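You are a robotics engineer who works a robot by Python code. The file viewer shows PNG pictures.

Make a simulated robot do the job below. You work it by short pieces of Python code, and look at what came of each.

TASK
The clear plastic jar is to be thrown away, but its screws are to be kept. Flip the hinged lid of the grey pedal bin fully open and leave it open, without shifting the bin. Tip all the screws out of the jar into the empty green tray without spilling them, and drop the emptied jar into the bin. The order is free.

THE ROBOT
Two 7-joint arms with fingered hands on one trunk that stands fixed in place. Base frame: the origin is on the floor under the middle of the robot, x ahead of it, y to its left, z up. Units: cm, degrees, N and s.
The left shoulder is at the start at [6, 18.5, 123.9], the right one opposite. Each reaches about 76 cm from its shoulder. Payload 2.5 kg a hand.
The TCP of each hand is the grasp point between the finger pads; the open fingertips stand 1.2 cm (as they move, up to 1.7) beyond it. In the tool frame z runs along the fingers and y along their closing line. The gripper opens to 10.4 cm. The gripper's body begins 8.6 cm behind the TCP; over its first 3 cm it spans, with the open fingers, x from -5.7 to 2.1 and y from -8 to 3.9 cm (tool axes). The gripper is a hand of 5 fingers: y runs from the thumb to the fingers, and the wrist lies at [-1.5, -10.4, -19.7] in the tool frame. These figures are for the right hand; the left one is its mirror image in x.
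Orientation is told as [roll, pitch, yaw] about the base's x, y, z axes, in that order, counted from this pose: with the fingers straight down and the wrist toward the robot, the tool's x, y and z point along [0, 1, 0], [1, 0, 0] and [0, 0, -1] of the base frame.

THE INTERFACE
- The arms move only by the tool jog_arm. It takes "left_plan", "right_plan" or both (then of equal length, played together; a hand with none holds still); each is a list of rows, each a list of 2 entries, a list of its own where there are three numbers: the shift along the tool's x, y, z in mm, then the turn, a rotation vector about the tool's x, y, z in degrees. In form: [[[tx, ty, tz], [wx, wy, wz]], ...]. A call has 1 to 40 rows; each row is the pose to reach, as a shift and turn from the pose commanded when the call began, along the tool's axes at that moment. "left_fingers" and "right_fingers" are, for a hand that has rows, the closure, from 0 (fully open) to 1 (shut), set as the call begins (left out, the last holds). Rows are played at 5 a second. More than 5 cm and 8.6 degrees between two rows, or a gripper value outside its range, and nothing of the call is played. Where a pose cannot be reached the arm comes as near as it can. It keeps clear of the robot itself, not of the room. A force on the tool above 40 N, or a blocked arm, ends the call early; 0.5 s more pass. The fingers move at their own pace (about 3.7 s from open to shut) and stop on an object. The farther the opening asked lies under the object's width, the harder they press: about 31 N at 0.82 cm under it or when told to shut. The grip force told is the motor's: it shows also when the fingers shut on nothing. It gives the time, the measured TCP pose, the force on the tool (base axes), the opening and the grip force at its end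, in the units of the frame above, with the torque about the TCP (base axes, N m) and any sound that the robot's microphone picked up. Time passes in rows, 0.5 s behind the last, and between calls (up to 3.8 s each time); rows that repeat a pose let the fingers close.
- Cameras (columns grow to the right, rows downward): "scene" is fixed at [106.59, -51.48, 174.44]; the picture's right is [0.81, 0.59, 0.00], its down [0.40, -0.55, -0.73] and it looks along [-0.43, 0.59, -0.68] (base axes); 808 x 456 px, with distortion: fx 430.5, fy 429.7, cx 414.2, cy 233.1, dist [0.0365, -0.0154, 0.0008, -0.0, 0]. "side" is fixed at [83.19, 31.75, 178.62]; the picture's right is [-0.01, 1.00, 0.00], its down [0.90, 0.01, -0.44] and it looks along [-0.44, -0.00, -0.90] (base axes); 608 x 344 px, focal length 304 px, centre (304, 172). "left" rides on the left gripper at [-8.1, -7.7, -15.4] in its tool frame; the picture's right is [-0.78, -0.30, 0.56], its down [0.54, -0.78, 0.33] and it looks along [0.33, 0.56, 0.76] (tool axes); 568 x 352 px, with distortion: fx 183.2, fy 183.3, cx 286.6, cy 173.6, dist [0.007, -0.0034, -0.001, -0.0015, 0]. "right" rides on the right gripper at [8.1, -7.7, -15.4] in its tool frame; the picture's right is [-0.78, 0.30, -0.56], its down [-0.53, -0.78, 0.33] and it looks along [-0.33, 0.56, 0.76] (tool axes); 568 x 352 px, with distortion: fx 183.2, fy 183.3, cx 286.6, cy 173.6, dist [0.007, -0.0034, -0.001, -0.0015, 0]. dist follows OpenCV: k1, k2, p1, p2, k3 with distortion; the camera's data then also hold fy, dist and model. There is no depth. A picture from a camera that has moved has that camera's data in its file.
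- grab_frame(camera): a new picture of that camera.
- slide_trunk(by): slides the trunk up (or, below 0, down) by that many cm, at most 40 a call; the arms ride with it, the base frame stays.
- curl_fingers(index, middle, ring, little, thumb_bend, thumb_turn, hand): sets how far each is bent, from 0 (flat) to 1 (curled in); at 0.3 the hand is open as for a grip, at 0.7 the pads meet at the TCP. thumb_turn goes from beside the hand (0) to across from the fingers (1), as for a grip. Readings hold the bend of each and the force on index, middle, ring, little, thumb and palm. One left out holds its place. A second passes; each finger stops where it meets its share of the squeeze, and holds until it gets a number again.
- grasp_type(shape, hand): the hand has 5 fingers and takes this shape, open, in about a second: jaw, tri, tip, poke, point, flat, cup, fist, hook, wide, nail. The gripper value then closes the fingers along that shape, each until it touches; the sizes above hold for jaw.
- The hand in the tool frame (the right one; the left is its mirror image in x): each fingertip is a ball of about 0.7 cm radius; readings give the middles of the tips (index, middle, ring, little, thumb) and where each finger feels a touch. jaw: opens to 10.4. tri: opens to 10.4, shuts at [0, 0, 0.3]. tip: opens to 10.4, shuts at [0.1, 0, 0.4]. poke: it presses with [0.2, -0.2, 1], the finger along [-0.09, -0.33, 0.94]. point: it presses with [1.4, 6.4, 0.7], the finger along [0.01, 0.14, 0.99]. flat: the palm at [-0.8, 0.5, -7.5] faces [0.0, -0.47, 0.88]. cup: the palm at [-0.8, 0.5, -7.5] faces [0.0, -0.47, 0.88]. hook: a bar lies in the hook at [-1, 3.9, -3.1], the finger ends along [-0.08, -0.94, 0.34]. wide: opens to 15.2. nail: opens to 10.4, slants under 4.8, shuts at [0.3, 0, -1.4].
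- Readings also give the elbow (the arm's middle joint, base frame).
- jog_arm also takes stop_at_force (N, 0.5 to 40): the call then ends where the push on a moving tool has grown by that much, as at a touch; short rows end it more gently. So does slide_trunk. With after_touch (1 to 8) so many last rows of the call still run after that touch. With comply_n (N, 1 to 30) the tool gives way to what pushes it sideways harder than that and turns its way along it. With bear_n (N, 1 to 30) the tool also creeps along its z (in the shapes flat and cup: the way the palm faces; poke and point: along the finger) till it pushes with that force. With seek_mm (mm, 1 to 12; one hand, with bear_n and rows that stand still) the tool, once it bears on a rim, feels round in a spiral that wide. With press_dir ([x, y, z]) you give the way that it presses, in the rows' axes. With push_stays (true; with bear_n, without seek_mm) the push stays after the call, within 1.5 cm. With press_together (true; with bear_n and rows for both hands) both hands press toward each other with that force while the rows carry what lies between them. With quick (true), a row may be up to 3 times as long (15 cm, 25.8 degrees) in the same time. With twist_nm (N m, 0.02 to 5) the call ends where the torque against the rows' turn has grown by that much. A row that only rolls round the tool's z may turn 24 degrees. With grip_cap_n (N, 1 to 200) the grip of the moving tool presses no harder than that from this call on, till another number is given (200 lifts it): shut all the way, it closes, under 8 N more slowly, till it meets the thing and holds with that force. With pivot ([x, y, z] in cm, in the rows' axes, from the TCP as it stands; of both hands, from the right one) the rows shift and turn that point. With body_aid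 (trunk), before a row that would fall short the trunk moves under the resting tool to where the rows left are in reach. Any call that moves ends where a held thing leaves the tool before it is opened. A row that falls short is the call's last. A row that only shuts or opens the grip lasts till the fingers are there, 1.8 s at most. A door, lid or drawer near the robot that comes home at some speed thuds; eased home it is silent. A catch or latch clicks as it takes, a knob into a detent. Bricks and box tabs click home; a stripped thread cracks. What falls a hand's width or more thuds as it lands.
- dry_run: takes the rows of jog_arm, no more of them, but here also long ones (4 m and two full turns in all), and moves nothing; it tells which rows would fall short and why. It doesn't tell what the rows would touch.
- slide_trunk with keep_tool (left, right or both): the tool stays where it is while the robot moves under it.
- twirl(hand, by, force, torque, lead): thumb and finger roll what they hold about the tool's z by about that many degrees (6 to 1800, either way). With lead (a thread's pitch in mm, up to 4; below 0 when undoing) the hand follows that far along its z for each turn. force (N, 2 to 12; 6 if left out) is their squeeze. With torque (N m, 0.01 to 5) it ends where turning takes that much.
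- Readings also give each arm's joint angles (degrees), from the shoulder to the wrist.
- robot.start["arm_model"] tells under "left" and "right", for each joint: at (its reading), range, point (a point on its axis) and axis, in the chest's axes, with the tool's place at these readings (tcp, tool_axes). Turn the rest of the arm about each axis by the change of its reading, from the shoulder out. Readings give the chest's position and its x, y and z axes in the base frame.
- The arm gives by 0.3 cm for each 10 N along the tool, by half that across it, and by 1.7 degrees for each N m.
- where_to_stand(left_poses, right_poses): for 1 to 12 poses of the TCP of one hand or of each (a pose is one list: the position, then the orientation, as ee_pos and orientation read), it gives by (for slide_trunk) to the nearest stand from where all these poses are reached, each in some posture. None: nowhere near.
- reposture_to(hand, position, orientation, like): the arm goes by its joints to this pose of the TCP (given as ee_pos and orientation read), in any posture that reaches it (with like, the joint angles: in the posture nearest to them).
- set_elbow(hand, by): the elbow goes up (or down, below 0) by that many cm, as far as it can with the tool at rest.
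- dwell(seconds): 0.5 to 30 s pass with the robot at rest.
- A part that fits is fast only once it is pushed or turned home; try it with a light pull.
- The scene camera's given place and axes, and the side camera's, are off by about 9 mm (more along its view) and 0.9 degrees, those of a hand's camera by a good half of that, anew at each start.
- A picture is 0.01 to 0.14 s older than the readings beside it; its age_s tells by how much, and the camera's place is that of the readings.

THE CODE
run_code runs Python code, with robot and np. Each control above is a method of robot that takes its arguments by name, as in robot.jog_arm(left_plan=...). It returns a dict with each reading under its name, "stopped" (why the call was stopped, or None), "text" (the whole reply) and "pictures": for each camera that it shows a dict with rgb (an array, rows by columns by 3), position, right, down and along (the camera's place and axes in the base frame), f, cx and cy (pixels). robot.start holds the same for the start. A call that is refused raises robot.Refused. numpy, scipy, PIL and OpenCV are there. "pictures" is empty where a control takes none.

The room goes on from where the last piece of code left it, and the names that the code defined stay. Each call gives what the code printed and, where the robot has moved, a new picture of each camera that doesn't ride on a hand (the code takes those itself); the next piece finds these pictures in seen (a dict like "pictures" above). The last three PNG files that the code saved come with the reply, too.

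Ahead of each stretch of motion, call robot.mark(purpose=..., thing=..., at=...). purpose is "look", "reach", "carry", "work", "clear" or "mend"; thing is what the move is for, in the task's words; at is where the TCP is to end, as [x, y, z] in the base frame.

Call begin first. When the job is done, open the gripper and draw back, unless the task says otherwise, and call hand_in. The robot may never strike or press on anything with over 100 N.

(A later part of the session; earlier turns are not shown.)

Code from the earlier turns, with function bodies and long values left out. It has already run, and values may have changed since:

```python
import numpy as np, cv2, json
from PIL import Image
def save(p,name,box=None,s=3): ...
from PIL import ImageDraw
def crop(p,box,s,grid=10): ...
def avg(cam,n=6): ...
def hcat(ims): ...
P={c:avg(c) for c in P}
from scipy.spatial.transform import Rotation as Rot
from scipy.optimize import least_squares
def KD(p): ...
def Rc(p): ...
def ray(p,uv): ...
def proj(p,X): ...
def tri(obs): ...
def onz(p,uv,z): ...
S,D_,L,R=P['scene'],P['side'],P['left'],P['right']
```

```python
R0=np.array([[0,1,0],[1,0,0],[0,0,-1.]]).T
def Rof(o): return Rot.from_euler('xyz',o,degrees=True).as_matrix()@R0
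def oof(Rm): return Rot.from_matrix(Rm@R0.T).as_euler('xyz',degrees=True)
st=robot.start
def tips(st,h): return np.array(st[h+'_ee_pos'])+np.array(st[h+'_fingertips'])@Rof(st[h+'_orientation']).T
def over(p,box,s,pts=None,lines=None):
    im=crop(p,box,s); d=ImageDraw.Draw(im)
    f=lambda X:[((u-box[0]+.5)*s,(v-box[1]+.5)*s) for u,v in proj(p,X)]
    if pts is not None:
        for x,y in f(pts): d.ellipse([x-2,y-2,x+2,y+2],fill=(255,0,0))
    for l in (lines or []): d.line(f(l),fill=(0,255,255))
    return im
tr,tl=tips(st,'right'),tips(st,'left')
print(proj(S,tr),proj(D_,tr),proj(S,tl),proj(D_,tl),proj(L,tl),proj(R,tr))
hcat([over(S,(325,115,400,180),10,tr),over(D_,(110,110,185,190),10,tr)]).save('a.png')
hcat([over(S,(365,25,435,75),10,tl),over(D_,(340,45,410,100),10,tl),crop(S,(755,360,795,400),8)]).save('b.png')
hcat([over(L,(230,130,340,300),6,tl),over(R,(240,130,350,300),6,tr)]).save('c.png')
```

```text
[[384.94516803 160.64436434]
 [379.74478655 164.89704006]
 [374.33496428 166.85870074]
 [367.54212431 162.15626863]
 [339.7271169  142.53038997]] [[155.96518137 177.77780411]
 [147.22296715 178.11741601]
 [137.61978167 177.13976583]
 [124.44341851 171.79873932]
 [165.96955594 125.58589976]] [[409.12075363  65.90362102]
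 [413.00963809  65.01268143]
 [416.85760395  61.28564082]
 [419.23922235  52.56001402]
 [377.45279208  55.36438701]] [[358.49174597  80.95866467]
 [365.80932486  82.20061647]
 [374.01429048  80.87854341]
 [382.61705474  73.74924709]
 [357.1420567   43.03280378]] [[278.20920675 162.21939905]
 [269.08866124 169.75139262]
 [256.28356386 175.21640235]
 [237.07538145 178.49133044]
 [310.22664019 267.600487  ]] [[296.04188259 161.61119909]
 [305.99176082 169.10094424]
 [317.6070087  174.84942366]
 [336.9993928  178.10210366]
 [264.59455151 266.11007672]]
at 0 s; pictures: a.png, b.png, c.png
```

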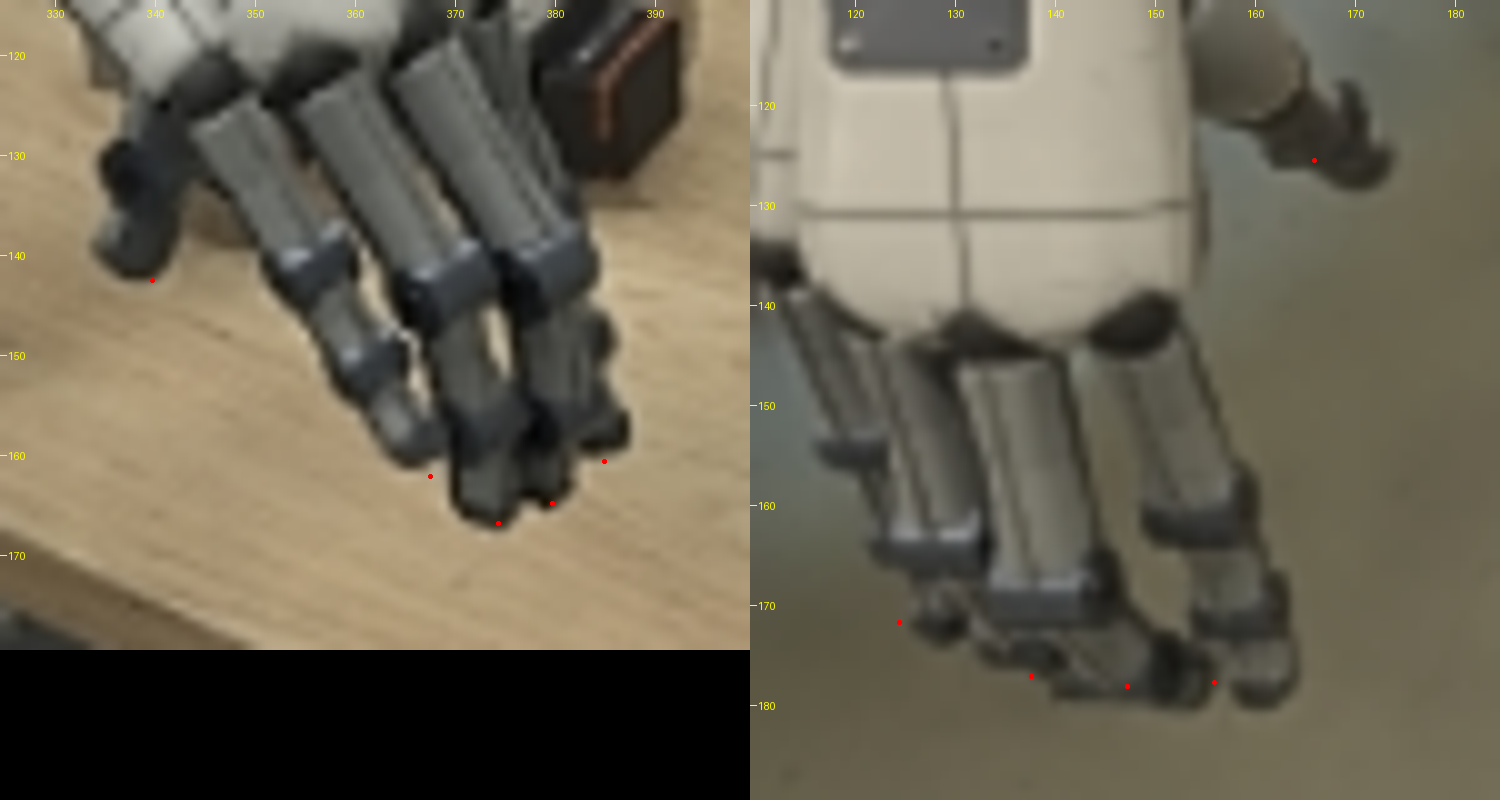

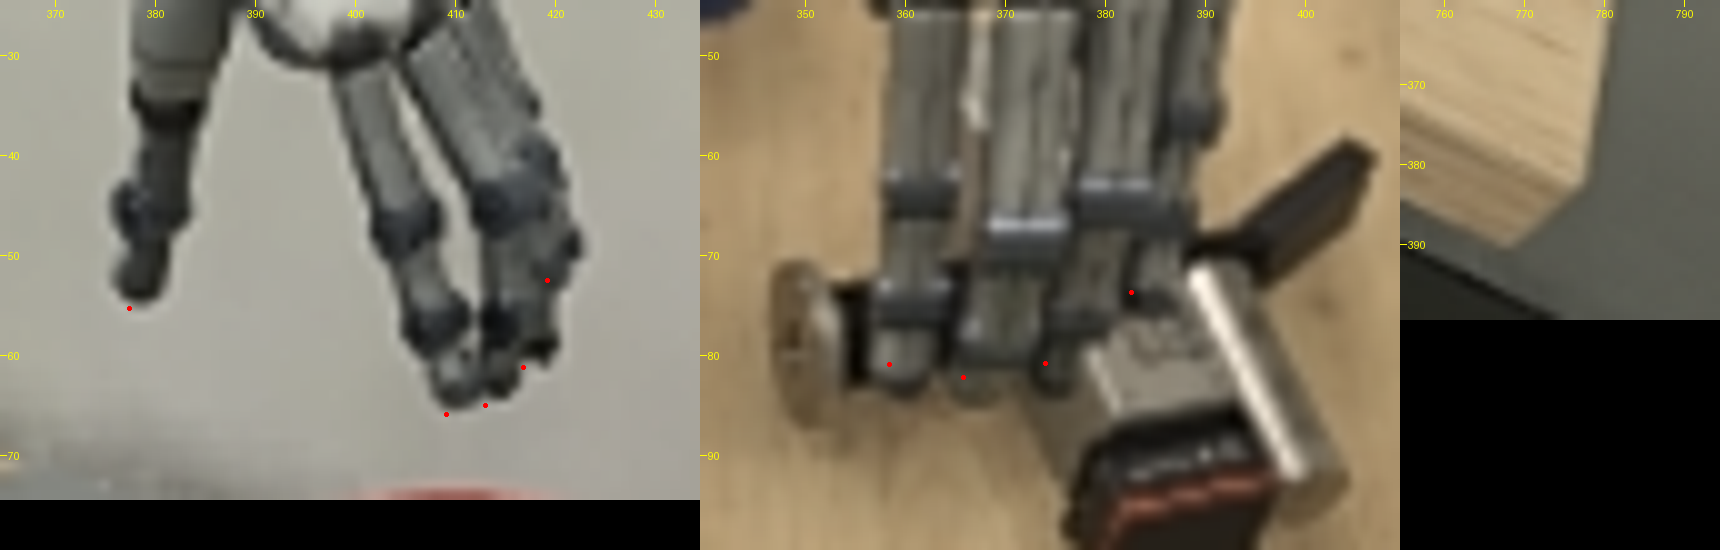

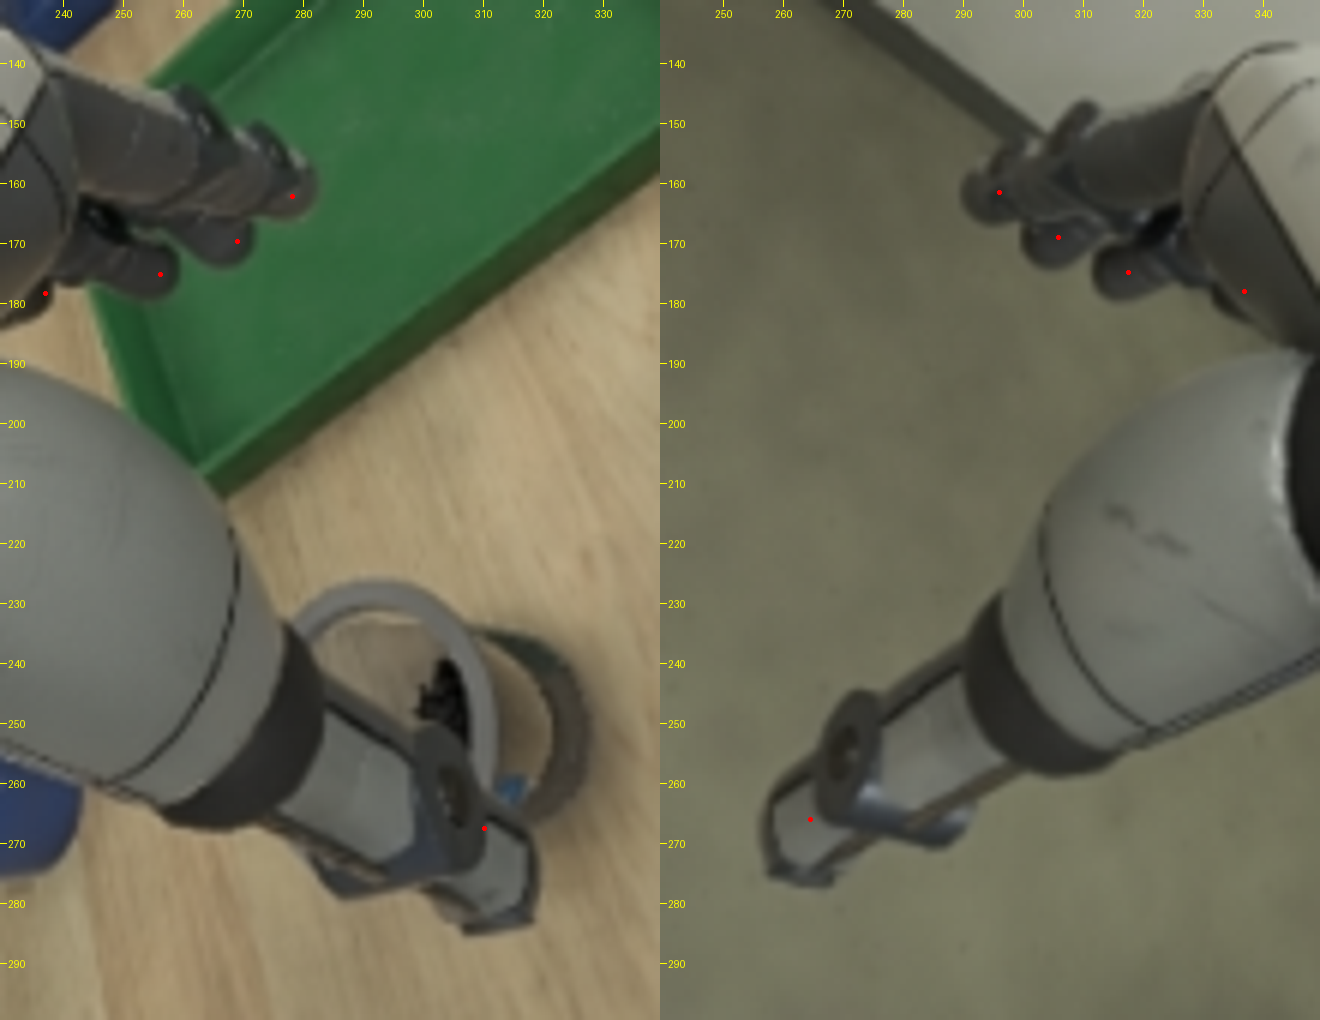

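```python
known=[('scene',tr[0],(384.7,156.7)),('scene',tr[2],(373,163.7)),('scene',tr[3],(366,158.3)),('scene',tr[4],(337.5,138.7)),('scene',tl[4],(378.5,52.2)),('scene',tl[0],(410,62.7)),('scene',tl[1],(414,61.8)),
('side',tr[0],(160.7,177)),('side',tr[1],(152,177.3)),('side',tr[3],(128.5,171)),('side',tr[4],(170.3,125.3)),('side',tl[0],(359.7,81.3)),('side',tl[1],(366.7,82.5)),('side',tl[2],(375,81.5)),
('left',tl[0],(277,161)),('left',tl[1],(266.5,168.7)),('left',tl[2],(254,174.3)),('right',tr[0],(294.7,162)),('right',tr[1],(304.7,169.3)),('right',tr[2],(316.3,174.7))]
F={'A':dict(scene=(435.7,201.8),side=(305.5,206),left=(359,132.5),right=(70,164.3)),
'B':dict(scene=(525,235.2),side=(314.5,308),left=(315.5,88.5),right=(156,82)),
'C':dict(scene=(571,161.7),side=(473,294.7)),
'D':dict(scene=(493.7,139),side=(443.5,195),left=(263,208.5)),
'Bin':dict(left=(319.5,97),right=(147,88.5)),
'Din':dict(scene=(493,150.3),side=(437.3,201.7)),
'bench':dict(scene=(777.7,382.3),left=(284,33),right=(251,30.3)),
'jarrim':dict(scene=(429,117.3),side=(398,128.3)),
'tab1':dict(scene=(402.5,326.3),side=(289,233.3),right=(121.7,243)),
'tab2':dict(scene=(417.5,333.7),right=(131.7,223.7)),
'h1':dict(scene=(362,381),side=(233.5,238.5),left=(464.5,159),right=(186.5,255)),
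'h2':dict(scene=(379,390.5),side=(233.5,253.5),left=(451,149.7),right=(192.5,241)),
}
cams=['scene','side','left','right']
def adj(p,x):
    q=dict(p); M=Rc(p); q['position']=np.array(p['position'])+M.T@x[:3]
    M2=Rot.from_rotvec(np.radians(x[3:])).as_matrix()@M
    q['right'],q['down'],q['along']=M2; return q
X0=np.concatenate([np.zeros(24)]+[tri([(P[c],uv) for c,uv in f.items()])[0] for f in F.values()])
def res(x):
    Q={c:adj(P[c],x[6*i:6*i+6]) for i,c in enumerate(cams)}; r=[]
    for i,c in enumerate(cams):
        k=1 if i<2 else .55
        r+=list(x[6*i:6*i+6]/(k*np.array([.5,.5,.8,.55,.55,.55])))
    for c,X,uv in known: r+=list((proj(Q[c],X)[0]-uv)/(.7 if c in('scene','side') else 1.5))
    XX=x[24:].reshape(-1,3)
    for X,f in zip(XX,F.values()):
        for c,uv in f.items(): r+=list((proj(Q[c],X)[0]-uv)/.6)
    r+=list((XX[:4,2]-XX[:4,2].mean())/.1); r+=[(XX[8,2]-XX[9,2])/.1,(XX[10,2]-XX[11,2])/.1]
    return np.array(r)
sol=least_squares(res,X0); print(sol.cost,len(sol.fun),np.abs(sol.fun).max())
cov=np.linalg.inv(sol.jac.T@sol.jac); sd=np.sqrt(np.diag(cov))
CAL={c:sol.x[6*i:6*i+6] for i,c in enumerate(cams)}
print({c:v.round(2) for c,v in CAL.items()})
for i,k in enumerate(F): print(k,sol.x[24+3*i:27+3*i].round(2),sd[24+3*i:27+3*i].round(2))
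Q={c:adj(P[c],CAL[c]) for c in cams}
```

```text
53.39194568842767 140 4.753397124386728
{'scene': array([0.78, 0.13, 0.32, 0.28, 0.3 , 0.53]), 'side': array([-0.38, -0.14, -0.73,  0.28,  0.06,  0.02]), 'left': array([ 0.19, -0.01, -0.4 ,  0.49,  0.32, -0.04]), 'right': array([ 0.08, -0.05, -0.19,  0.3 , -0.2 , -0.22])}
A [53.68 31.56 94.92] [0.13 0.13 0.21]
B [80.8  34.02 94.9 ] [0.16 0.15 0.21]
C [77.27 74.94 94.9 ] [0.19 0.28 0.23]
D [50.   72.13 94.88] [0.18 0.24 0.22]
Bin [78.4  34.76 93.14] [0.4  0.24 0.48]
Din [50.22 72.6  90.27] [0.28 0.41 0.5 ]
bench [140.4   30.09  90.18] [0.42 0.32 0.41]
jarrim [ 31.3   59.34 102.71] [0.32 0.31 0.4 ]
tab1 [45.59 23.82 34.05] [0.31 0.28 0.69]
tab2 [52.81 24.96 34.06] [0.31 0.32 0.69]
h1 [49.09 -2.34 35.1 ] [0.29 0.25 0.58]
h2 [55.87 -1.48 35.09] [0.29 0.25 0.58]
at 0 s; pictures: none, as the robot has not moved
```

```python
S,D_,L,R=[Q[c] for c in cams]
def circ(c,r,n=60):
    t=np.linspace(0,2*np.pi,n); return np.c_[c[0]+r*np.cos(t),c[1]+r*np.sin(t),np.full(n,c[2])]
def fitc(obs,x0,fixz=None):
    def f(x):
        z=x[2] if fixz is None else fixz
        r=[]
        for p,uvs in obs:
            C=proj(p,circ([x[0],x[1],z],x[3],720)); 
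            for uv in uvs:
                r.append(cv2.pointPolygonTest((C*100).astype(np.float32),(uv[0]*100.,uv[1]*100.),True)/100)
        return np.array(r)
    s=least_squares(f,x0,diff_step=1e-3); return s.x.round(2),s.fun.round(1)
print('jar rim',fitc([(S,[(412.7,118),(445.2,117),(429,109.2)]),(D_,[(379.4,126),(416.5,130),(395.5,112.6),(400,144)]),(L,[(293,226),(312.3,255),(305,233.5)])],[31.3,59.3,102.7,5]))
print('jar bottom',fitc([(S,[(416.3,148),(440.7,148),(429,155.6)]),(D_,[(375.5,146),(389,159.5),(380,156)]),(L,[(327.6,251),(322,238.5),(323,264)])],[31.3,59.3,90.1,4]))
print('lid',fitc([(S,[(354.3,362),(424,359),(390,329),(389,392.3),(410,386)]),(D_,[(233.7,245),(260,217.7),(259,270.5),(285.5,241)]),(L,[(402,171),(468.3,170),(434,147.3),(435,195.5)]),(R,[(127.3,249),(193.2,236),(167,213.6),(154,271.5)])],[50.5,10.3,35,12]))
print('base',fitc([(S,[(391.5,436.3),(370,426),(415,424.5)]),(D_,[(266,279.7),(282,273)]),(L,[(432,209.6),(449,204)])],[50.5,10.3,0,12]))
jc=[31.3,59.4]
ls=[circ(jc+[102.6],5.1),circ(jc+[90.1],4.1),circ(jc+[101.6],4.1)]
hcat([over(S,(400,100,460,165),9,None,ls),over(D_,(365,100,425,170),9,None,ls),over(L,(270,215,340,295),8,None,ls)]).save('a.png')
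crop(D_,(290,0,540,200),6,20).save('b.png')
crop(S,(230,20,530,190),5,20).save('c.png')
```

```text
jar rim (array([ 31.01,  59.69, 102.64,   5.45]), array([-0.4, -0.2, -0.1, -1.4,  0.7, -0.3, -1. , -0.2,  0.5,  1.8]))
jar bottom (array([31.05, 59.99, 90.1 ,  4.33]), array([-0.3, -0.2, -0.6, -1.3,  0.3, -0.5,  1. ,  0.8,  0.2]))
lid (array([51.09, 10.13, 34.63, 12.55]), array([-0.4,  0.6, -0.2, -0. , -0.3,  0.2, -0.5,  0.6,  0.8, -1. ,  0.4,
        0.5, -0.4,  0.3, -0.5, -0.7,  0.4]))
base (array([50.77, 10.35, -3.47, 12.06]), array([-0.1,  0.1,  0.2, -0.6,  0.5, -0.5,  0.2]))
at 0 s; pictures: a.png, b.png, c.png
```

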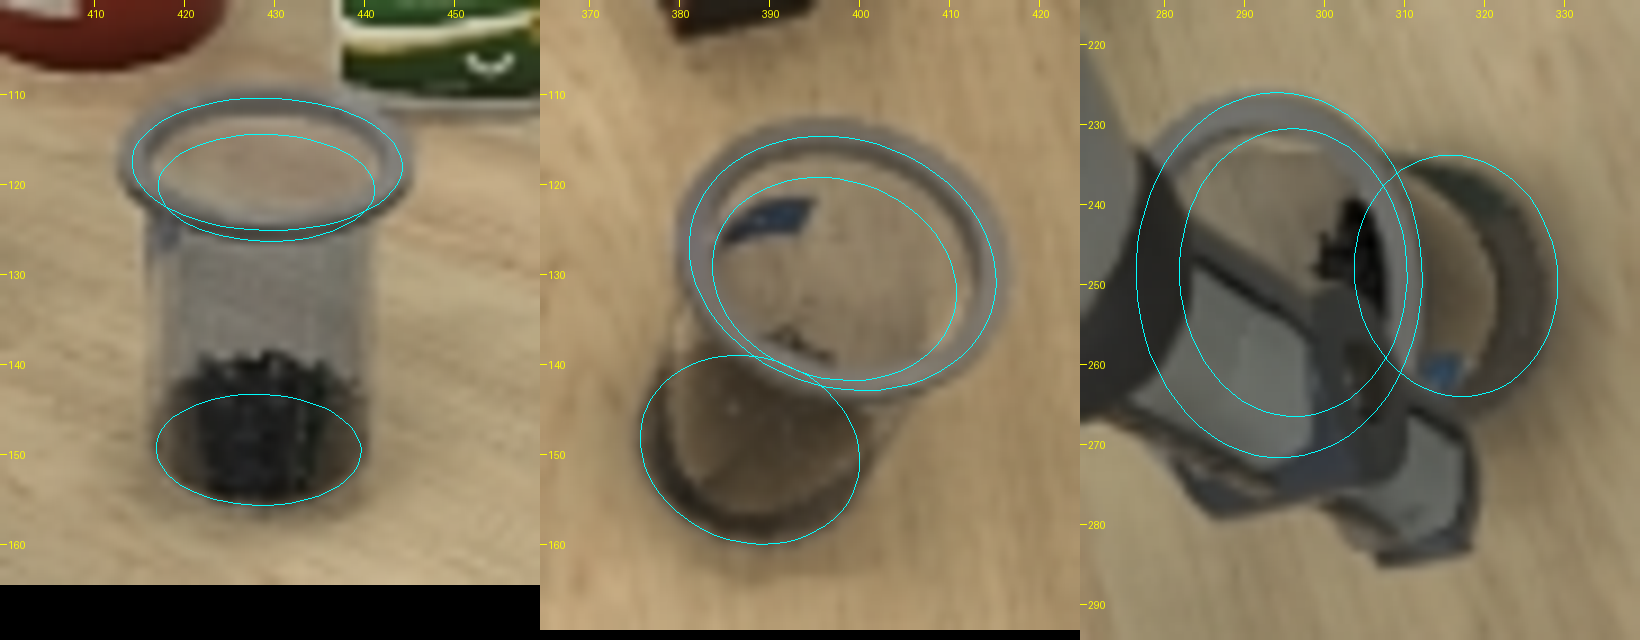

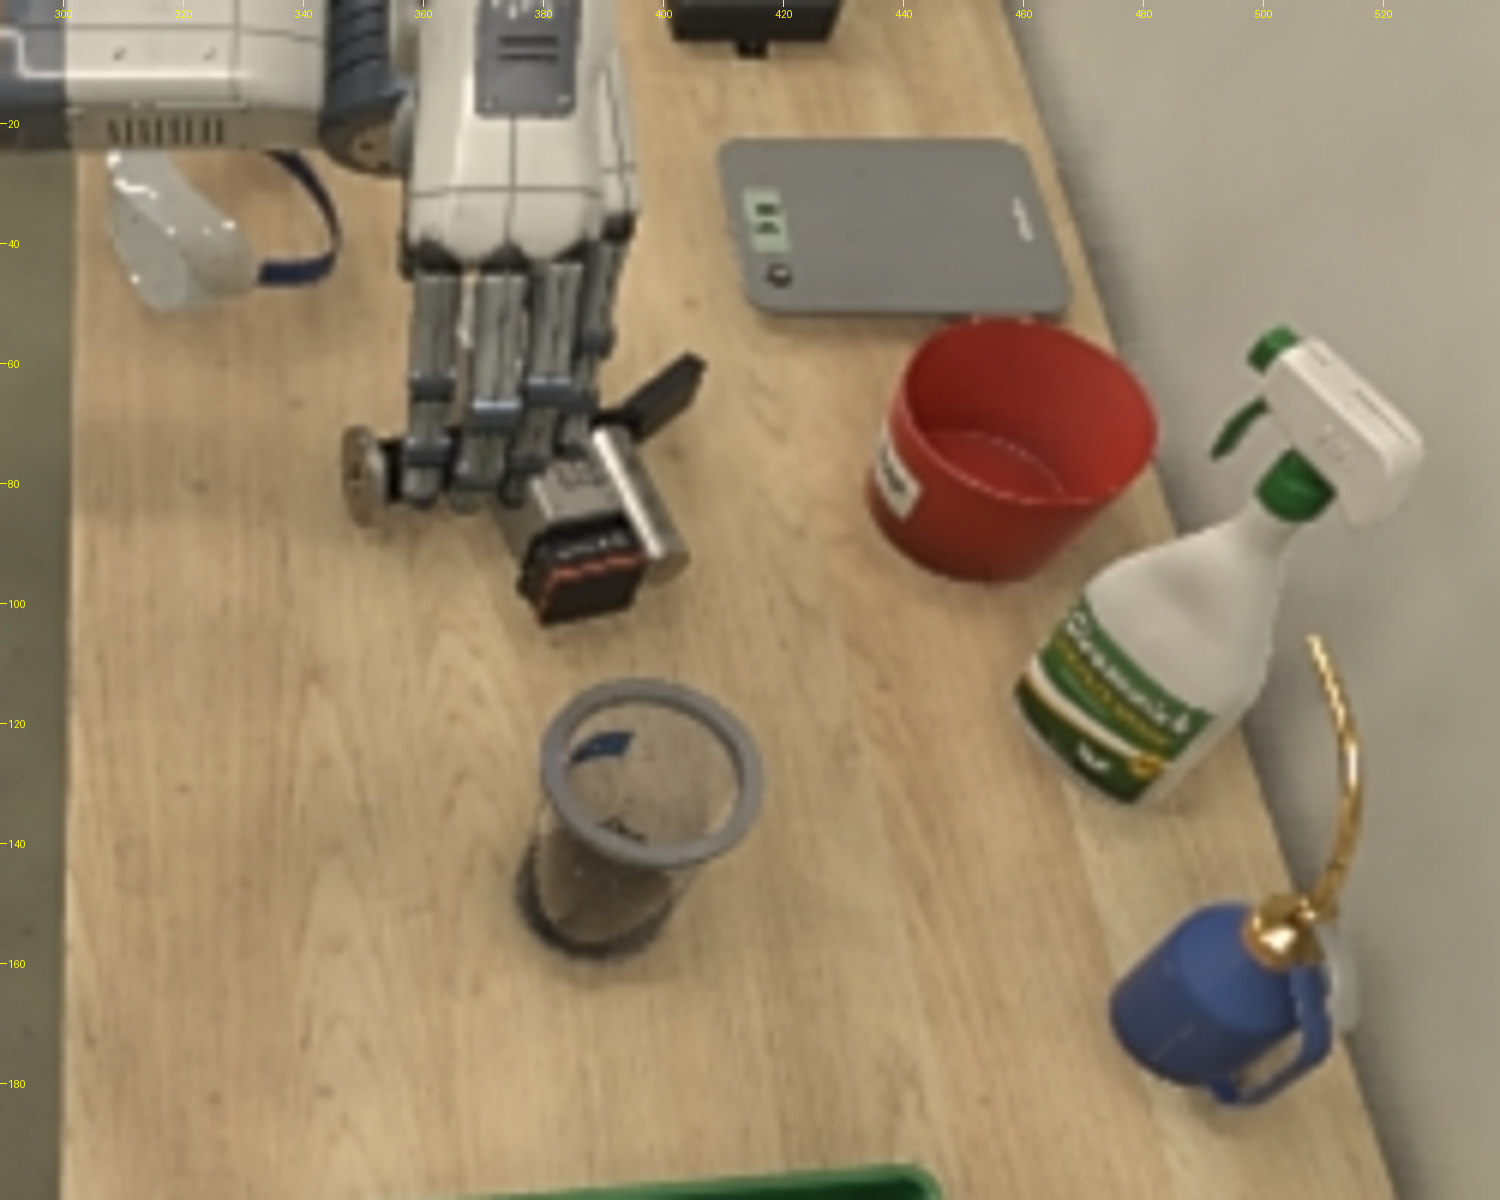

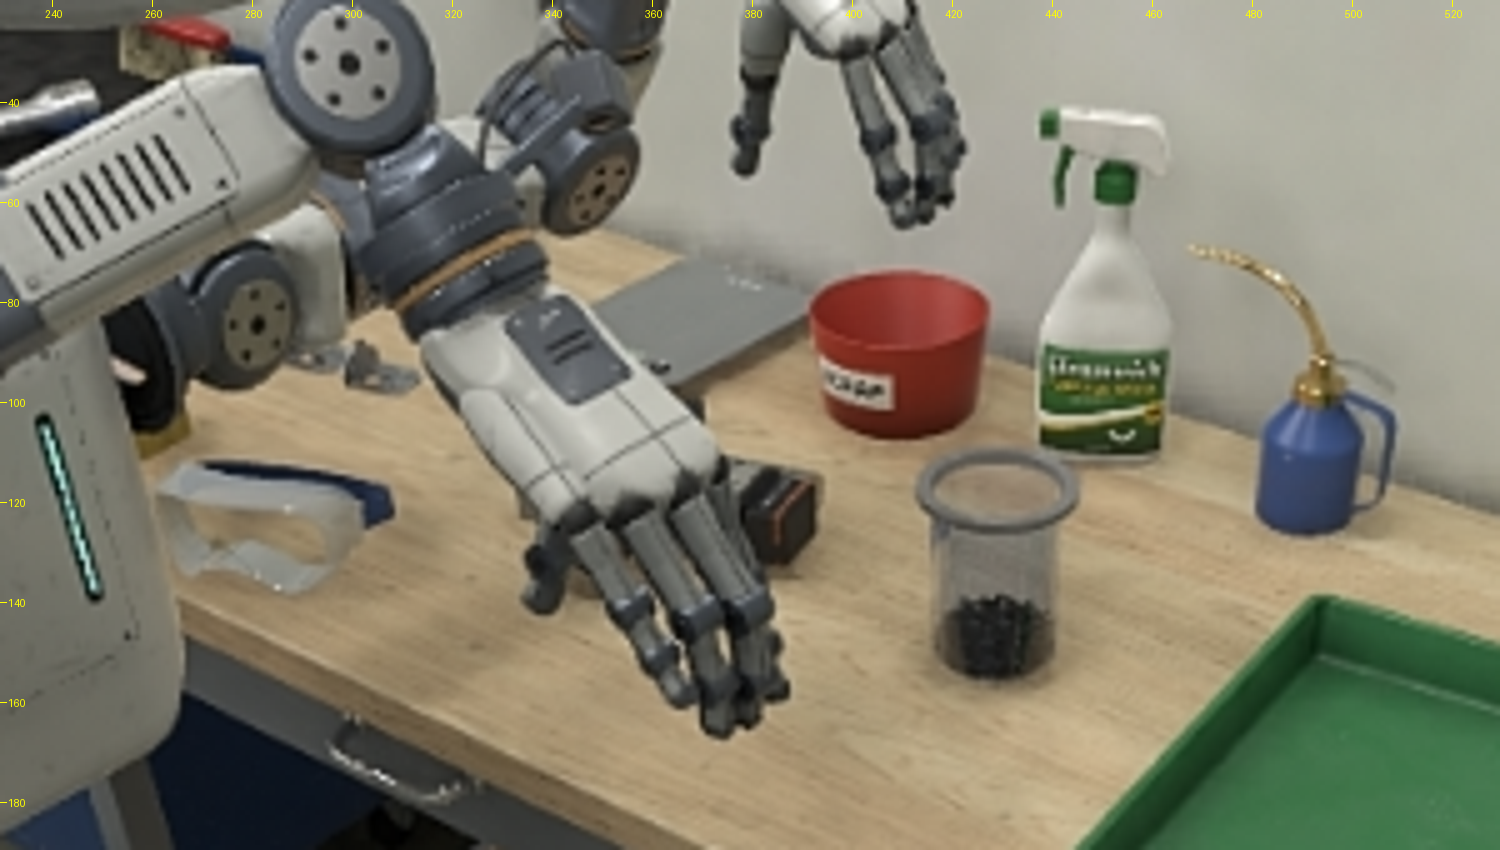

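```python
crop(S,(0,0,340,220),5,20).save('a.png')
crop(D_,(0,0,400,120),4,20).save('b.png')
# symmetry: mirror camera
def mir(p):
    q=dict(p);m=np.array([1,-1,1])
    for k in('position','right','down','along'): q[k]=np.array(p[k])*m
    return q
for z in (125,130,135,140,145): print(z,onz(S,(15,38),z),onz(S,(255,0),z),onz(S,(250,26),z))
for n,uv in dict(toolA=(380,103),toolB=(395,100),toolC=(350,87),toolD=(403,95),gog=(316,51),spray1=(459,116),spray2=(478,133),oil=(487,168),red=(452,80),edge1=(300,150),edge2=(298,340),edge0=(302,30),wall=(520,195)).items(): print(n,onz(D_,uv,90.1))
print(tri([(S,(393,115.5)),(D_,(397,92))]),tri([(S,(385,132.5)),(D_,(380,103.5))]))
print('handles',[onz(S,uv,z) for uv in [(298,169),(318,179),(512,278),(545,294)] for z in (80,)])
print('shelf',[onz(S,(271,229),z) for z in (15,20,25,30)],tri([(S,(632,455)),(R,(200,115))]))
```

```text
125 [-75.59 -12.22 125.  ] [-51.37  59.36 125.  ] [-28.86  39.45 125.  ]
130 [-56.99 -16.16 130.  ] [-35.24  48.14 130.  ] [-15.02  30.26 130.  ]
135 [-38.4  -20.09 135.  ] [-19.11  36.92 135.  ] [ -1.18  21.06 135.  ]
140 [-19.8  -24.03 140.  ] [ -2.98  25.7  140.  ] [ 12.66  11.87 140.  ]
145 [ -1.2  -27.97 145.  ] [ 13.15  14.48 145.  ] [ 26.5    2.67 145.  ]
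toolA [11.68 58.77 90.1 ]
toolB [10.26 64.45 90.1 ]
toolC [ 4.17 48.2  90.1 ]
toolD [ 7.9  67.72 90.1 ]
gog [-14.54  35.54  90.1 ]
spray1 [17.34 86.51 90.1 ]
spray2 [24.55 91.57 90.1 ]
oil [38.2  91.19 90.1 ]
red [ 0.49 87.48 90.1 ]
edge1 [31.75 29.62 90.1 ]
edge2 [88.16 29.79 90.1 ]
edge0 [-26.76  29.75  90.1 ]
wall [47.67 99.14 90.1 ]
(array([11.57, 63.6 , 95.52]), [[-0.7, -0.5], [0.2, 0.9]]) (array([11.97, 58.63, 90.41]), [[0.3, 0.3], [-0.1, -0.4]])
handles [array([-9.08, 31.67, 80.  ]), array([ 1.56, 31.72, 80.  ]), array([81.03, 31.44, 80.  ]), array([91.01, 31.68, 80.  ])]
shelf [array([-58.13,  41.15,  15.  ]), array([-52.94,  38.26,  20.  ]), array([-47.74,  35.37,  25.  ]), array([-42.55,  32.48,  30.  ])] (array([132.14,  36.53,  22.4 ]), [[0.3, -0.2], [0.0, 0.2]])
at 0 s; pictures: a.png, b.png
```

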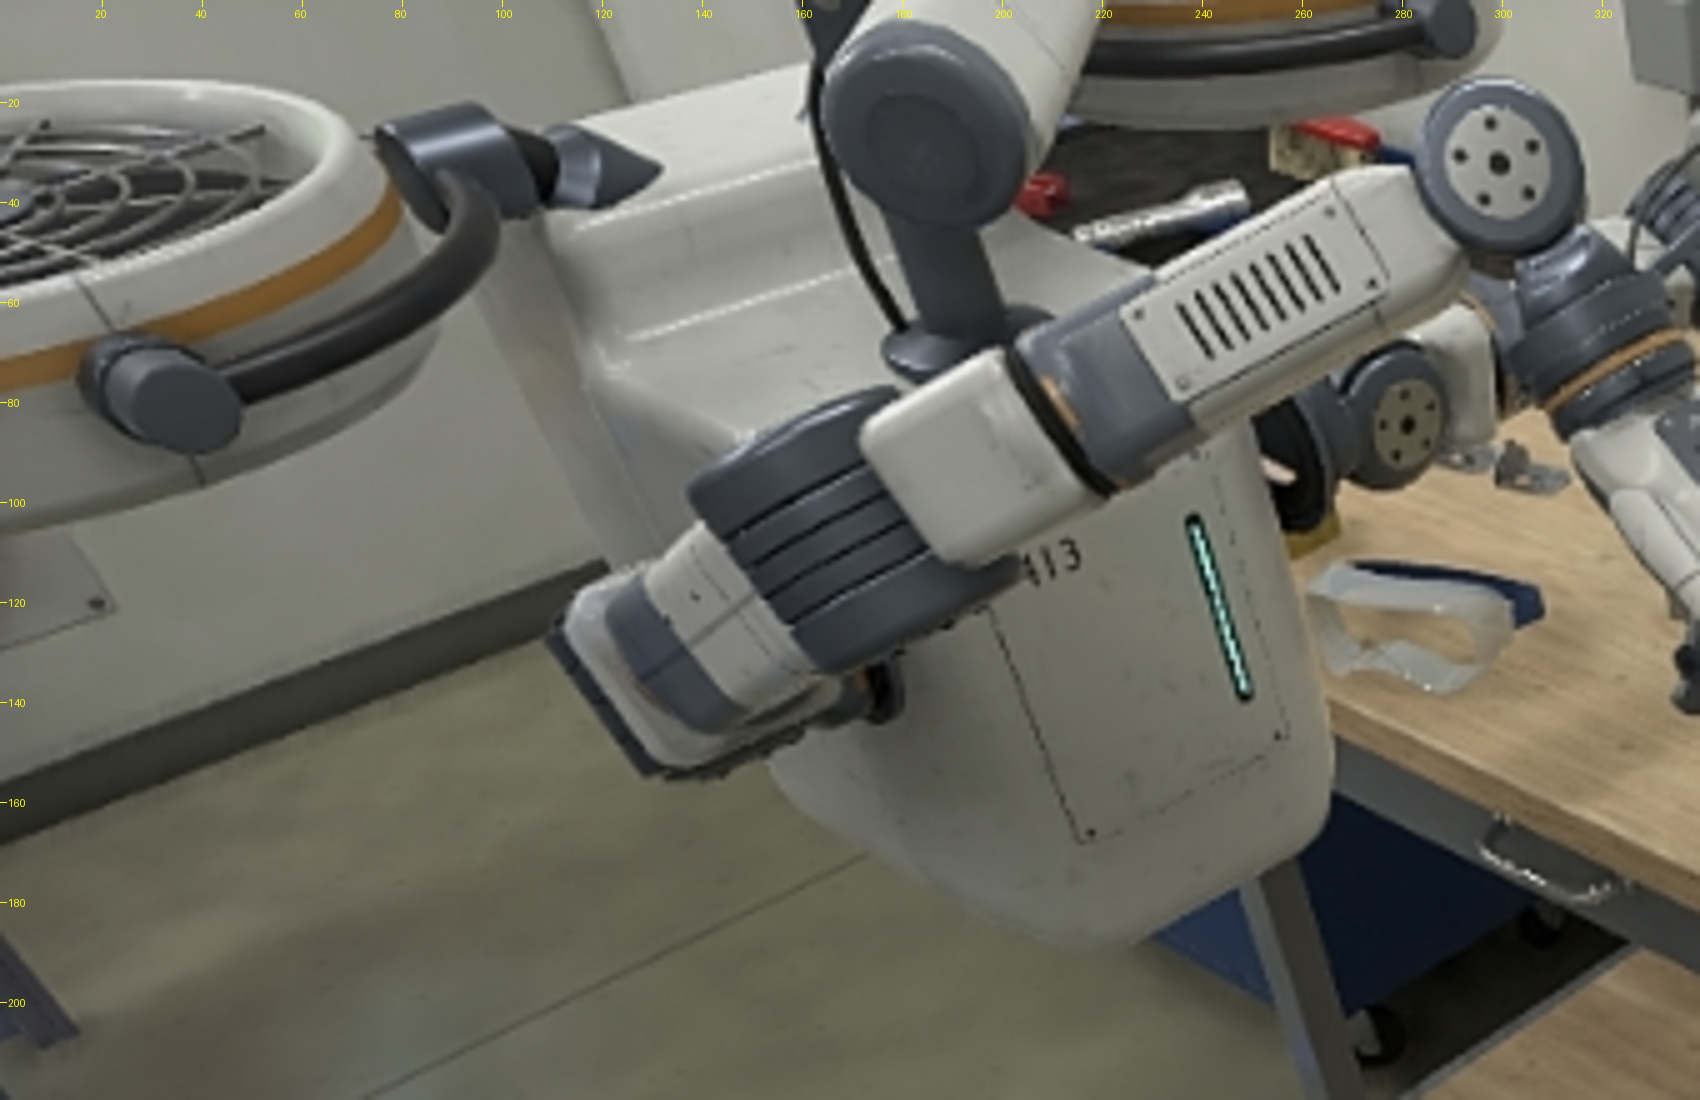

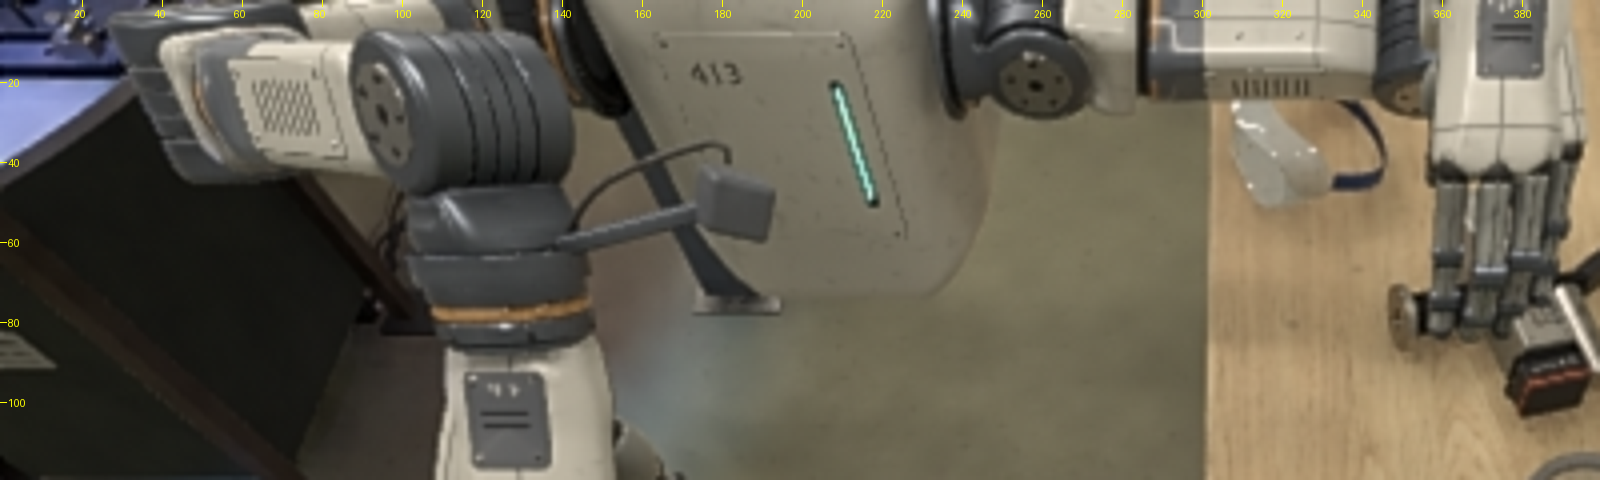

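```python
print('knob',tri([(S,(290,4.5)),(mir(S),(36,80))]))
k,_=tri([(S,(290,4.5)),(mir(S),(36,80))])
print(fitc([(S,[(212,24),(245,25.5),(275,22),(290,15)]),(mir(S),[(0,105.5),(40,97),(70,85),(85,71)])],[k[0]-22,k[1],k[2]-7,18]))
print(fitc([(mir(S),[(0,15.5),(30,15.3),(60,19),(74,29),(0,57),(35,53)])],[k[0]-22,k[1],k[2]+5,19],k[2]+5))
print('gog',tri([(S,(308,119)),(D_,(345,42))]),tri([(S,(292,123)),(D_,(316,44))]))
print('panel',tri([(S,(248.5,139)),(D_,(218,50))]))
```

```text
knob (array([  5.65,  30.04, 139.55]), [[-0.1, -0.3], [0.3, 0.5]])
(array([-12.83,  29.43, 134.57,  12.71]), array([-0.4,  0.6, -0.6, -0.3,  0.5,  0. , -0.3,  0.2]))
(array([ -6.43,  30.2 , 144.55,  13.28]), array([-1.9,  0.2,  1.8, -0.3,  2.4, -2.4]))
gog (array([-17.94,  47.37,  91.33]), [[-0.5, -0.5], [0.1, 0.6]]) (array([-11.37,  35.22,  96.69]), [[0.6, 0.6], [-0.1, -0.7]])
panel (array([  9.9 ,   4.71, 112.56]), [[-0.1, -0.1], [0.0, 0.1]])
at 0 s; pictures: none, as the robot has not moved
```

```python
def ony(p,uv,y):
    o,d=ray(p,uv); return (o+d*(y-o[1])/d[1])
pl=np.array(st['left_ee_pos']); pr=np.array(st['right_ee_pos'])
for n,a,b in [('mcp',(399.5,30),(362,42)),('pip',(405,47.5),(361.5,63.5)),('dip',(408,57),(360.5,74.5)),('tip',(410,62.7),(359.7,81.3))]:
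    X,e=tri([(S,a),(D_,b)]); print('L index',n,(R0.T@(X-pl)).round(1),e)
for n,a,b in [('mcp',(368,119.5),(135,145)),('pip',(380,141),(138.5,169)),('dip',(380.5,157),(150,176))]:
    X,e=tri([(S,a),(D_,b)]); print('R mid',n,(R0.T@(X-pr)).round(1),e)
for n,a,b in [('thumb ip',(379.5,45.5),(297,269)),('thumb mp',(381,35),(273,252))]:
    X,e=tri([(S,a),(L,b)]); print('L',n,(R0.T@(X-pl)).round(1),e)
AM=st['arm_model']['left']
AP=np.array(AM['point']);AX=np.array(AM['axis']);AT=np.array(AM['at']);RNG=np.array(AM['range'])
def fk(q,zc):
    Rm=np.eye(3);t=np.zeros(3);pts=[]
    for i in range(7):
        pts.append(Rm@AP[i]+t)
        Ri=Rot.from_rotvec(AX[i]/np.linalg.norm(AX[i])*np.radians(q[i]-AT[i])).as_matrix()
        t=t+Rm@(AP[i]-Ri@AP[i]);Rm=Rm@Ri
    o=np.array([0,0,zc])
    return Rm@np.array(AM['tcp'])+t+o,Rm@np.array(AM['tool_axes']).T,np.array(pts)+o
def ik(p,Rm,zc,q0,w=0.01):
    def f(q):
        a,b,_=fk(q,zc); return np.r_[a-p,Rot.from_matrix(b@Rm.T).as_rotvec()*30,w*(q-q0)]
    s=least_squares(f,np.clip(q0,RNG[:,0]+.5,RNG[:,1]-.5),bounds=(RNG[:,0],RNG[:,1])); return s.x,np.linalg.norm(s.fun[:6])
print(fk(AT,123.79))
# floor constraint check
print(fitc([(S,[(391.5,436.3),(370,426),(415,424.5)]),(D_,[(266,279.7),(282,273)]),(L,[(432,209.6),(449,204)])],[50.5,10.3,0,12],0))
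```

```text
L index mcp [-1.3  2.9 -7.8] [[-0.0, -0.0], [0.0, 0.1]]
L index pip [-0.7  4.3 -3.4] [[0.1, 0.1], [-0.0, -0.2]]
L index dip [-0.6  5.2 -1.1] [[0.1, 0.1], [-0.0, -0.1]]
L index tip [-0.6  5.8  0.3] [[0.1, 0.1], [-0.0, -0.1]]
R mid mcp [-0.8  3.6 -7.8] [[-0.0, -0.0], [0.0, 0.0]]
R mid pip [-1.1  6.5 -4.4] [[-0.0, -0.0], [0.0, 0.1]]
R mid dip [-0.9  6.2 -0.7] [[-0.2, -0.1], [0.1, 0.3]]
L thumb ip [ 0.5 -6.1 -1.3] [[-0.4, 0.3], [-1.6, -0.4]]
L thumb mp [ 0.1 -4.9 -4.5] [[-0.3, 0.3], [-1.4, -0.3]]
(array([ 29.42,  44.24, 127.51]), array([[ 7.e-04,  1.e+00, -1.e-04],
       [ 1.e+00, -7.e-04, -2.e-04],
       [-2.e-04, -1.e-04, -1.e+00]]), array([[  6.  ,  12.62, 123.79],
       [  6.  ,  18.5 , 123.79],
       [  5.96,  26.59, 123.38],
       [  6.8 ,  45.56, 124.18],
       [ 10.76,  46.98, 131.63],
       [ 18.98,  45.75, 147.23],
       [ 22.29,  45.75, 142.84]]))
(array([51.  ,  9.97, 52.92, 12.68]), array([-1. ,  0.6,  0. ,  0.3,  0.5, -1.1,  0.6]))
at 0 s; pictures: none, as the robot has not moved
```

```python
from scipy.spatial.transform import Slerp
from scipy.interpolate import CubicSpline, PchipInterpolator
from scipy.spatial.transform import RotationSpline
cur=dict(st)
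def nz(v): v=np.array(v,float); return v/np.linalg.norm(v)
def rv(ax,deg): return Rot.from_rotvec(nz(ax)*np.radians(deg)).as_matrix()
def pose(h='left'): return np.array(cur[h+'_ee_pos']),Rof(cur[h+'_orientation'])
def resample(fn,dmax=4.,amax=7.5,ramp=2.5):
    s=np.linspace(0,1,401); Ps=[fn(x) for x in s]
    c=[0]
    for (a,A),(b,B) in zip(Ps,Ps[1:]): c.append(c[-1]+max(np.linalg.norm(b-a)/dmax,np.degrees(Rot.from_matrix(A.T@B).magnitude())/amax,1e-9))
    n=int(np.ceil(c[-1]))
    while True:
        v=np.minimum(1,np.minimum(np.arange(1,n+1),np.arange(n,0,-1))/ramp)
        if v.sum()>=c[-1]: break
        n+=1
    return [fn(x) for x in np.interp(np.cumsum(v)/v.sum()*c[-1],c,s).clip(0,1)]
def spline(W):
    p=np.array([w[0] for w in W],float); Rs=Rot.from_matrix([w[1] for w in W])
    d=np.maximum(np.linalg.norm(np.diff(p,axis=0),axis=1),np.degrees((Rs[:-1].inv()*Rs[1:]).magnitude())*.3)
    t=np.r_[0,np.cumsum(d)];t/=t[-1]
    f=PchipInterpolator(t,p);g=Slerp(t,Rs)
    return lambda s:(f(s),g(s).as_matrix())
def rows(path,start=None,h='left'):
    p0,A=start or pose(h)
    return [[(A.T@(p-p0)*10).round(2).tolist(),np.degrees(Rot.from_matrix(A.T@B).as_rotvec()).round(2).tolist()] for p,B in path]
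def upd(r,h='left'):
    cur.update({k:v for k,v in r.items() if k!='pictures'})
    print('\n'.join(l for l in r['text'].split('\n') if not l.startswith('right_')))
def go(path,**kw):
    r=robot.jog_arm(left_plan=rows(path),**kw); upd(r); return r
def dry(path,dz=0):
    r=robot.dry_run(left_plan=rows([(p+[0,0,dz],B) for p,B in path])); print(r['text']); return r
def hand(a,p):
    a=nz(a);p=np.array(p,float);p=nz(p-a*(a@p)); z=.8*a+.6*p;y=.6*a-.8*p; return np.c_[np.cross(y,z),y,z]
WR=np.array([1.5,-10.4,-19.7]);CAM=np.array([-8.1,-7.7,-15.4])
Rtab=hand([.56,-.27,-.78],[0,-1,0]); print(oof(Rtab),Rtab.round(2))
Rpre=hand([.62,-.1,-.78],[0,-1,0])
p0,A=pose(); Rm=Slerp([0,1],Rot.from_matrix([A,Rpre]))(.55).as_matrix()
path=resample(spline([(p0,A),([39,23,108],Rm),([44,17,81],Rpre)]))
q=AT.copy()
for p,B in path:
    q,e=ik(p,B,123.8,q); pts=fk(q,123.8)[2]
    print(p.round(0),'wr',pts[5].round(0),'el',pts[3].round(0),q.round(0),round(e,2))
r=dry(path); print({k:v for k,v in r.items() if k!='text'})
print(robot.where_to_stand(left_poses=[[46.5,21.5,35]+oof(Rtab).tolist()])['text'])
```

```text
[-49.75326097  40.17385271  52.68819364] [[-0.81  0.46  0.35]
 [-0.    0.61 -0.79]
 [-0.58 -0.65 -0.49]]
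[ 30.  43. 127.] wr [ 20.  45. 146.] el [  7.  46. 124.] [  -6.   86.   67.  100.   92. -114.   10.] 0.0
[ 31.  40. 125.] wr [ 21.  42. 145.] el [  7.  46. 123.] [  -8.   85.   65.  106.   93. -111.   19.] 0.0
[ 32.  37. 123.] wr [ 22.  40. 143.] el [  7.  46. 122.] [ -10.   84.   63.  113.   93. -106.   31.] 0.01
[ 34.  34. 121.] wr [ 23.  37. 141.] el [  7.  46. 122.] [ -12.   83.   60.  119.   92. -102.   42.] 0.01
[ 35.  31. 119.] wr [ 24.  35. 138.] el [  7.  45. 122.] [-14.  83.  56. 125.  90. -96.  53.] 0.01
[ 36.  29. 117.] wr [ 25.  33. 135.] el [  7.  45. 122.] [-17.  83.  52. 129.  87. -90.  64.] 0.01
[ 37.  26. 114.] wr [ 26.  31. 132.] el [  7.  46. 122.] [-21.  84.  47. 133.  82. -83.  76.] 0.01
[ 38.  24. 111.] wr [ 26.  29. 129.] el [  7.  46. 123.] [-25.  86.  41. 136.  76. -75.  88.] 0.01
[ 39.  23. 107.] wr [ 27.  28. 125.] el [  8.  46. 124.] [-31.  90.  35. 137.  68. -66. 102.] 0.01
[ 40.  21. 104.] wr [ 28.  27. 122.] el [ 10.  45. 126.] [-39.  96.  32. 137.  57. -57. 117.] 0.02
[ 41.  20. 100.] wr [ 28.  26. 118.] el [ 13.  45. 127.] [-52. 103.  33. 135.  45. -50. 135.] 0.02
[42. 19. 97.] wr [ 29.  25. 114.] el [ 16.  44. 126.] [-65. 109.  36. 132.  32. -46. 153.] 0.02
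[42. 18. 93.] wr [ 29.  25. 111.] el [ 19.  42. 128.] [-66. 118.  28. 127.  23. -41. 172.] 1.19
[43. 18. 89.] wr [ 30.  26. 110.] el [ 19.  42. 128.] [-66. 119.  26. 123.  27. -34. 172.] 4.72
[43. 17. 86.] wr [ 31.  27. 109.] el [ 20.  41. 128.] [-66. 120.  24. 118.  32. -28. 172.] 8.18
[44. 17. 83.] wr [ 32.  28. 109.] el [ 20.  41. 128.] [-66. 122.  22. 115.  37. -24. 172.] 10.88
[44. 17. 81.] wr [ 33.  29. 108.] el [ 21.  41. 128.] [-66. 123.  21. 113.  39. -22. 172.] 12.21
left hand would fall short: row 13, 14, 15, 16, 17 (row 13: joint 1, 7 at its end (1 is at the shoulder); short by 0.9 cm and 1.0 degrees; another posture of the arm reaches the last pose; with body_aid the robot looks for a place from which the rows are in reach)
left fingertips at the last pose, as now bent (base frame): [[47.0, 21.2, 78.3], [45.7, 21.2, 77.1], [44.2, 21.5, 76.3], [42.1, 22.6, 76.6], [41.5, 12.6, 84.2]]
{'stopped': None, 'left hand would fall short': 'row 13, 14, 15, 16, 17 (row 13: joint 1, 7 at its end (1 is at the shoulder); short by 0.9 cm and 1.0 degrees; another posture of the arm reaches the last pose; with body_aid the robot looks for a place from which the rows are in reach)', 'left fingertips at the last pose, as now bent (base frame)': [[47.0, 21.2, 78.3], [45.7, 21.2, 77.1], [44.2, 21.5, 76.3], [42.1, 22.6, 76.6], [41.5, 12.6, 84.2]], 'pictures': {}}
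by: -50.0
at 0 s; pictures: scene, side
```

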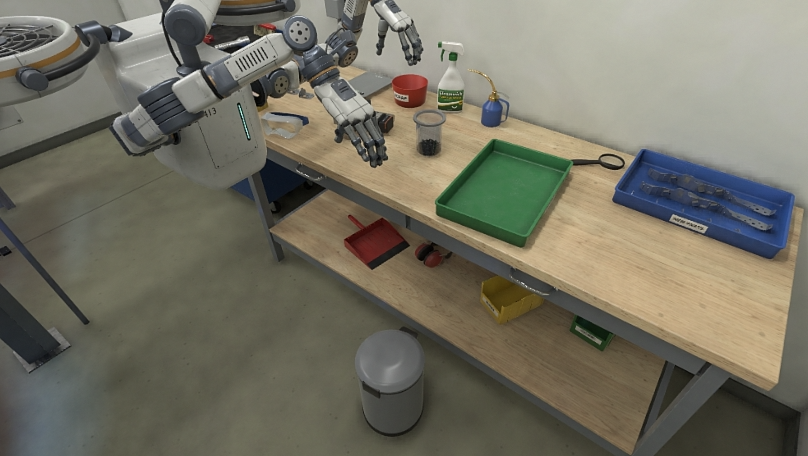

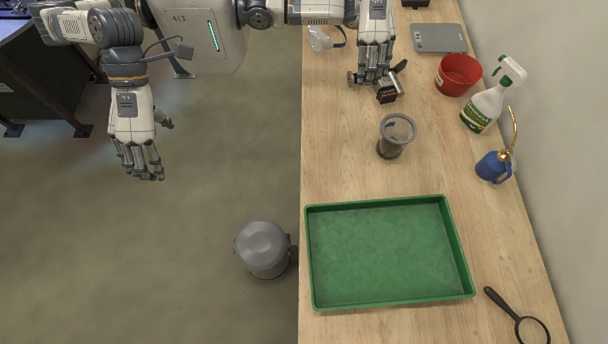

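```python
def sols(p,B,zc,seeds=None):
    out=[]
    for q5 in(-120,-40,40,120):
        for q6 in(-30,30):
            for q7 in (-90,90):
                q0=np.array([20,10,0,40,q5,q6,q7.])
                def f(q):
                    a,b,pt=fk(q,zc); return np.r_[a-p,Rot.from_matrix(b@B.T).as_rotvec()*30,.01*(q[2]-(seeds or 0))]
                s=least_squares(f,q0,bounds=(RNG[:,0],RNG[:,1]))
                if np.linalg.norm(s.fun[:6])<.1 and not any(np.abs(s.x-o).max()<8 for o in out): out.append(s.x)
    return out
for nm,p,B,zc in [('pre',[44,17,81],Rpre,123.8),('tab',[46.5,21.5,35],Rtab,92),('top',[50,-4,60],rv([1,.14,0],40)@Rtab,92),
   ('grasp',[31.2,61.5,98],hand([np.cos(1.3),np.sin(1.3),-.2],[np.sin(1.3),-np.cos(1.3),0]),123.8)]:
    for q in sols(np.array(p,float),B,zc): pt=fk(q,zc)[2]; print(nm,q.round(0),'el',pt[3].round(0),'wr',pt[5].round(0))
for z in (35,40,45,50,55,60,65,70): print(z,robot.where_to_stand(left_poses=[[46.5,21.5,z]+oof(Rtab).tolist()])['text'])
```

```text
Traceback (most recent call last):
  File "code11", line 7
    q0=np.array([20,10,0,40,q5,q6,q7.])
                                     ^
SyntaxError: invalid syntax
at 0 s; pictures: none, as the robot has not moved
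```

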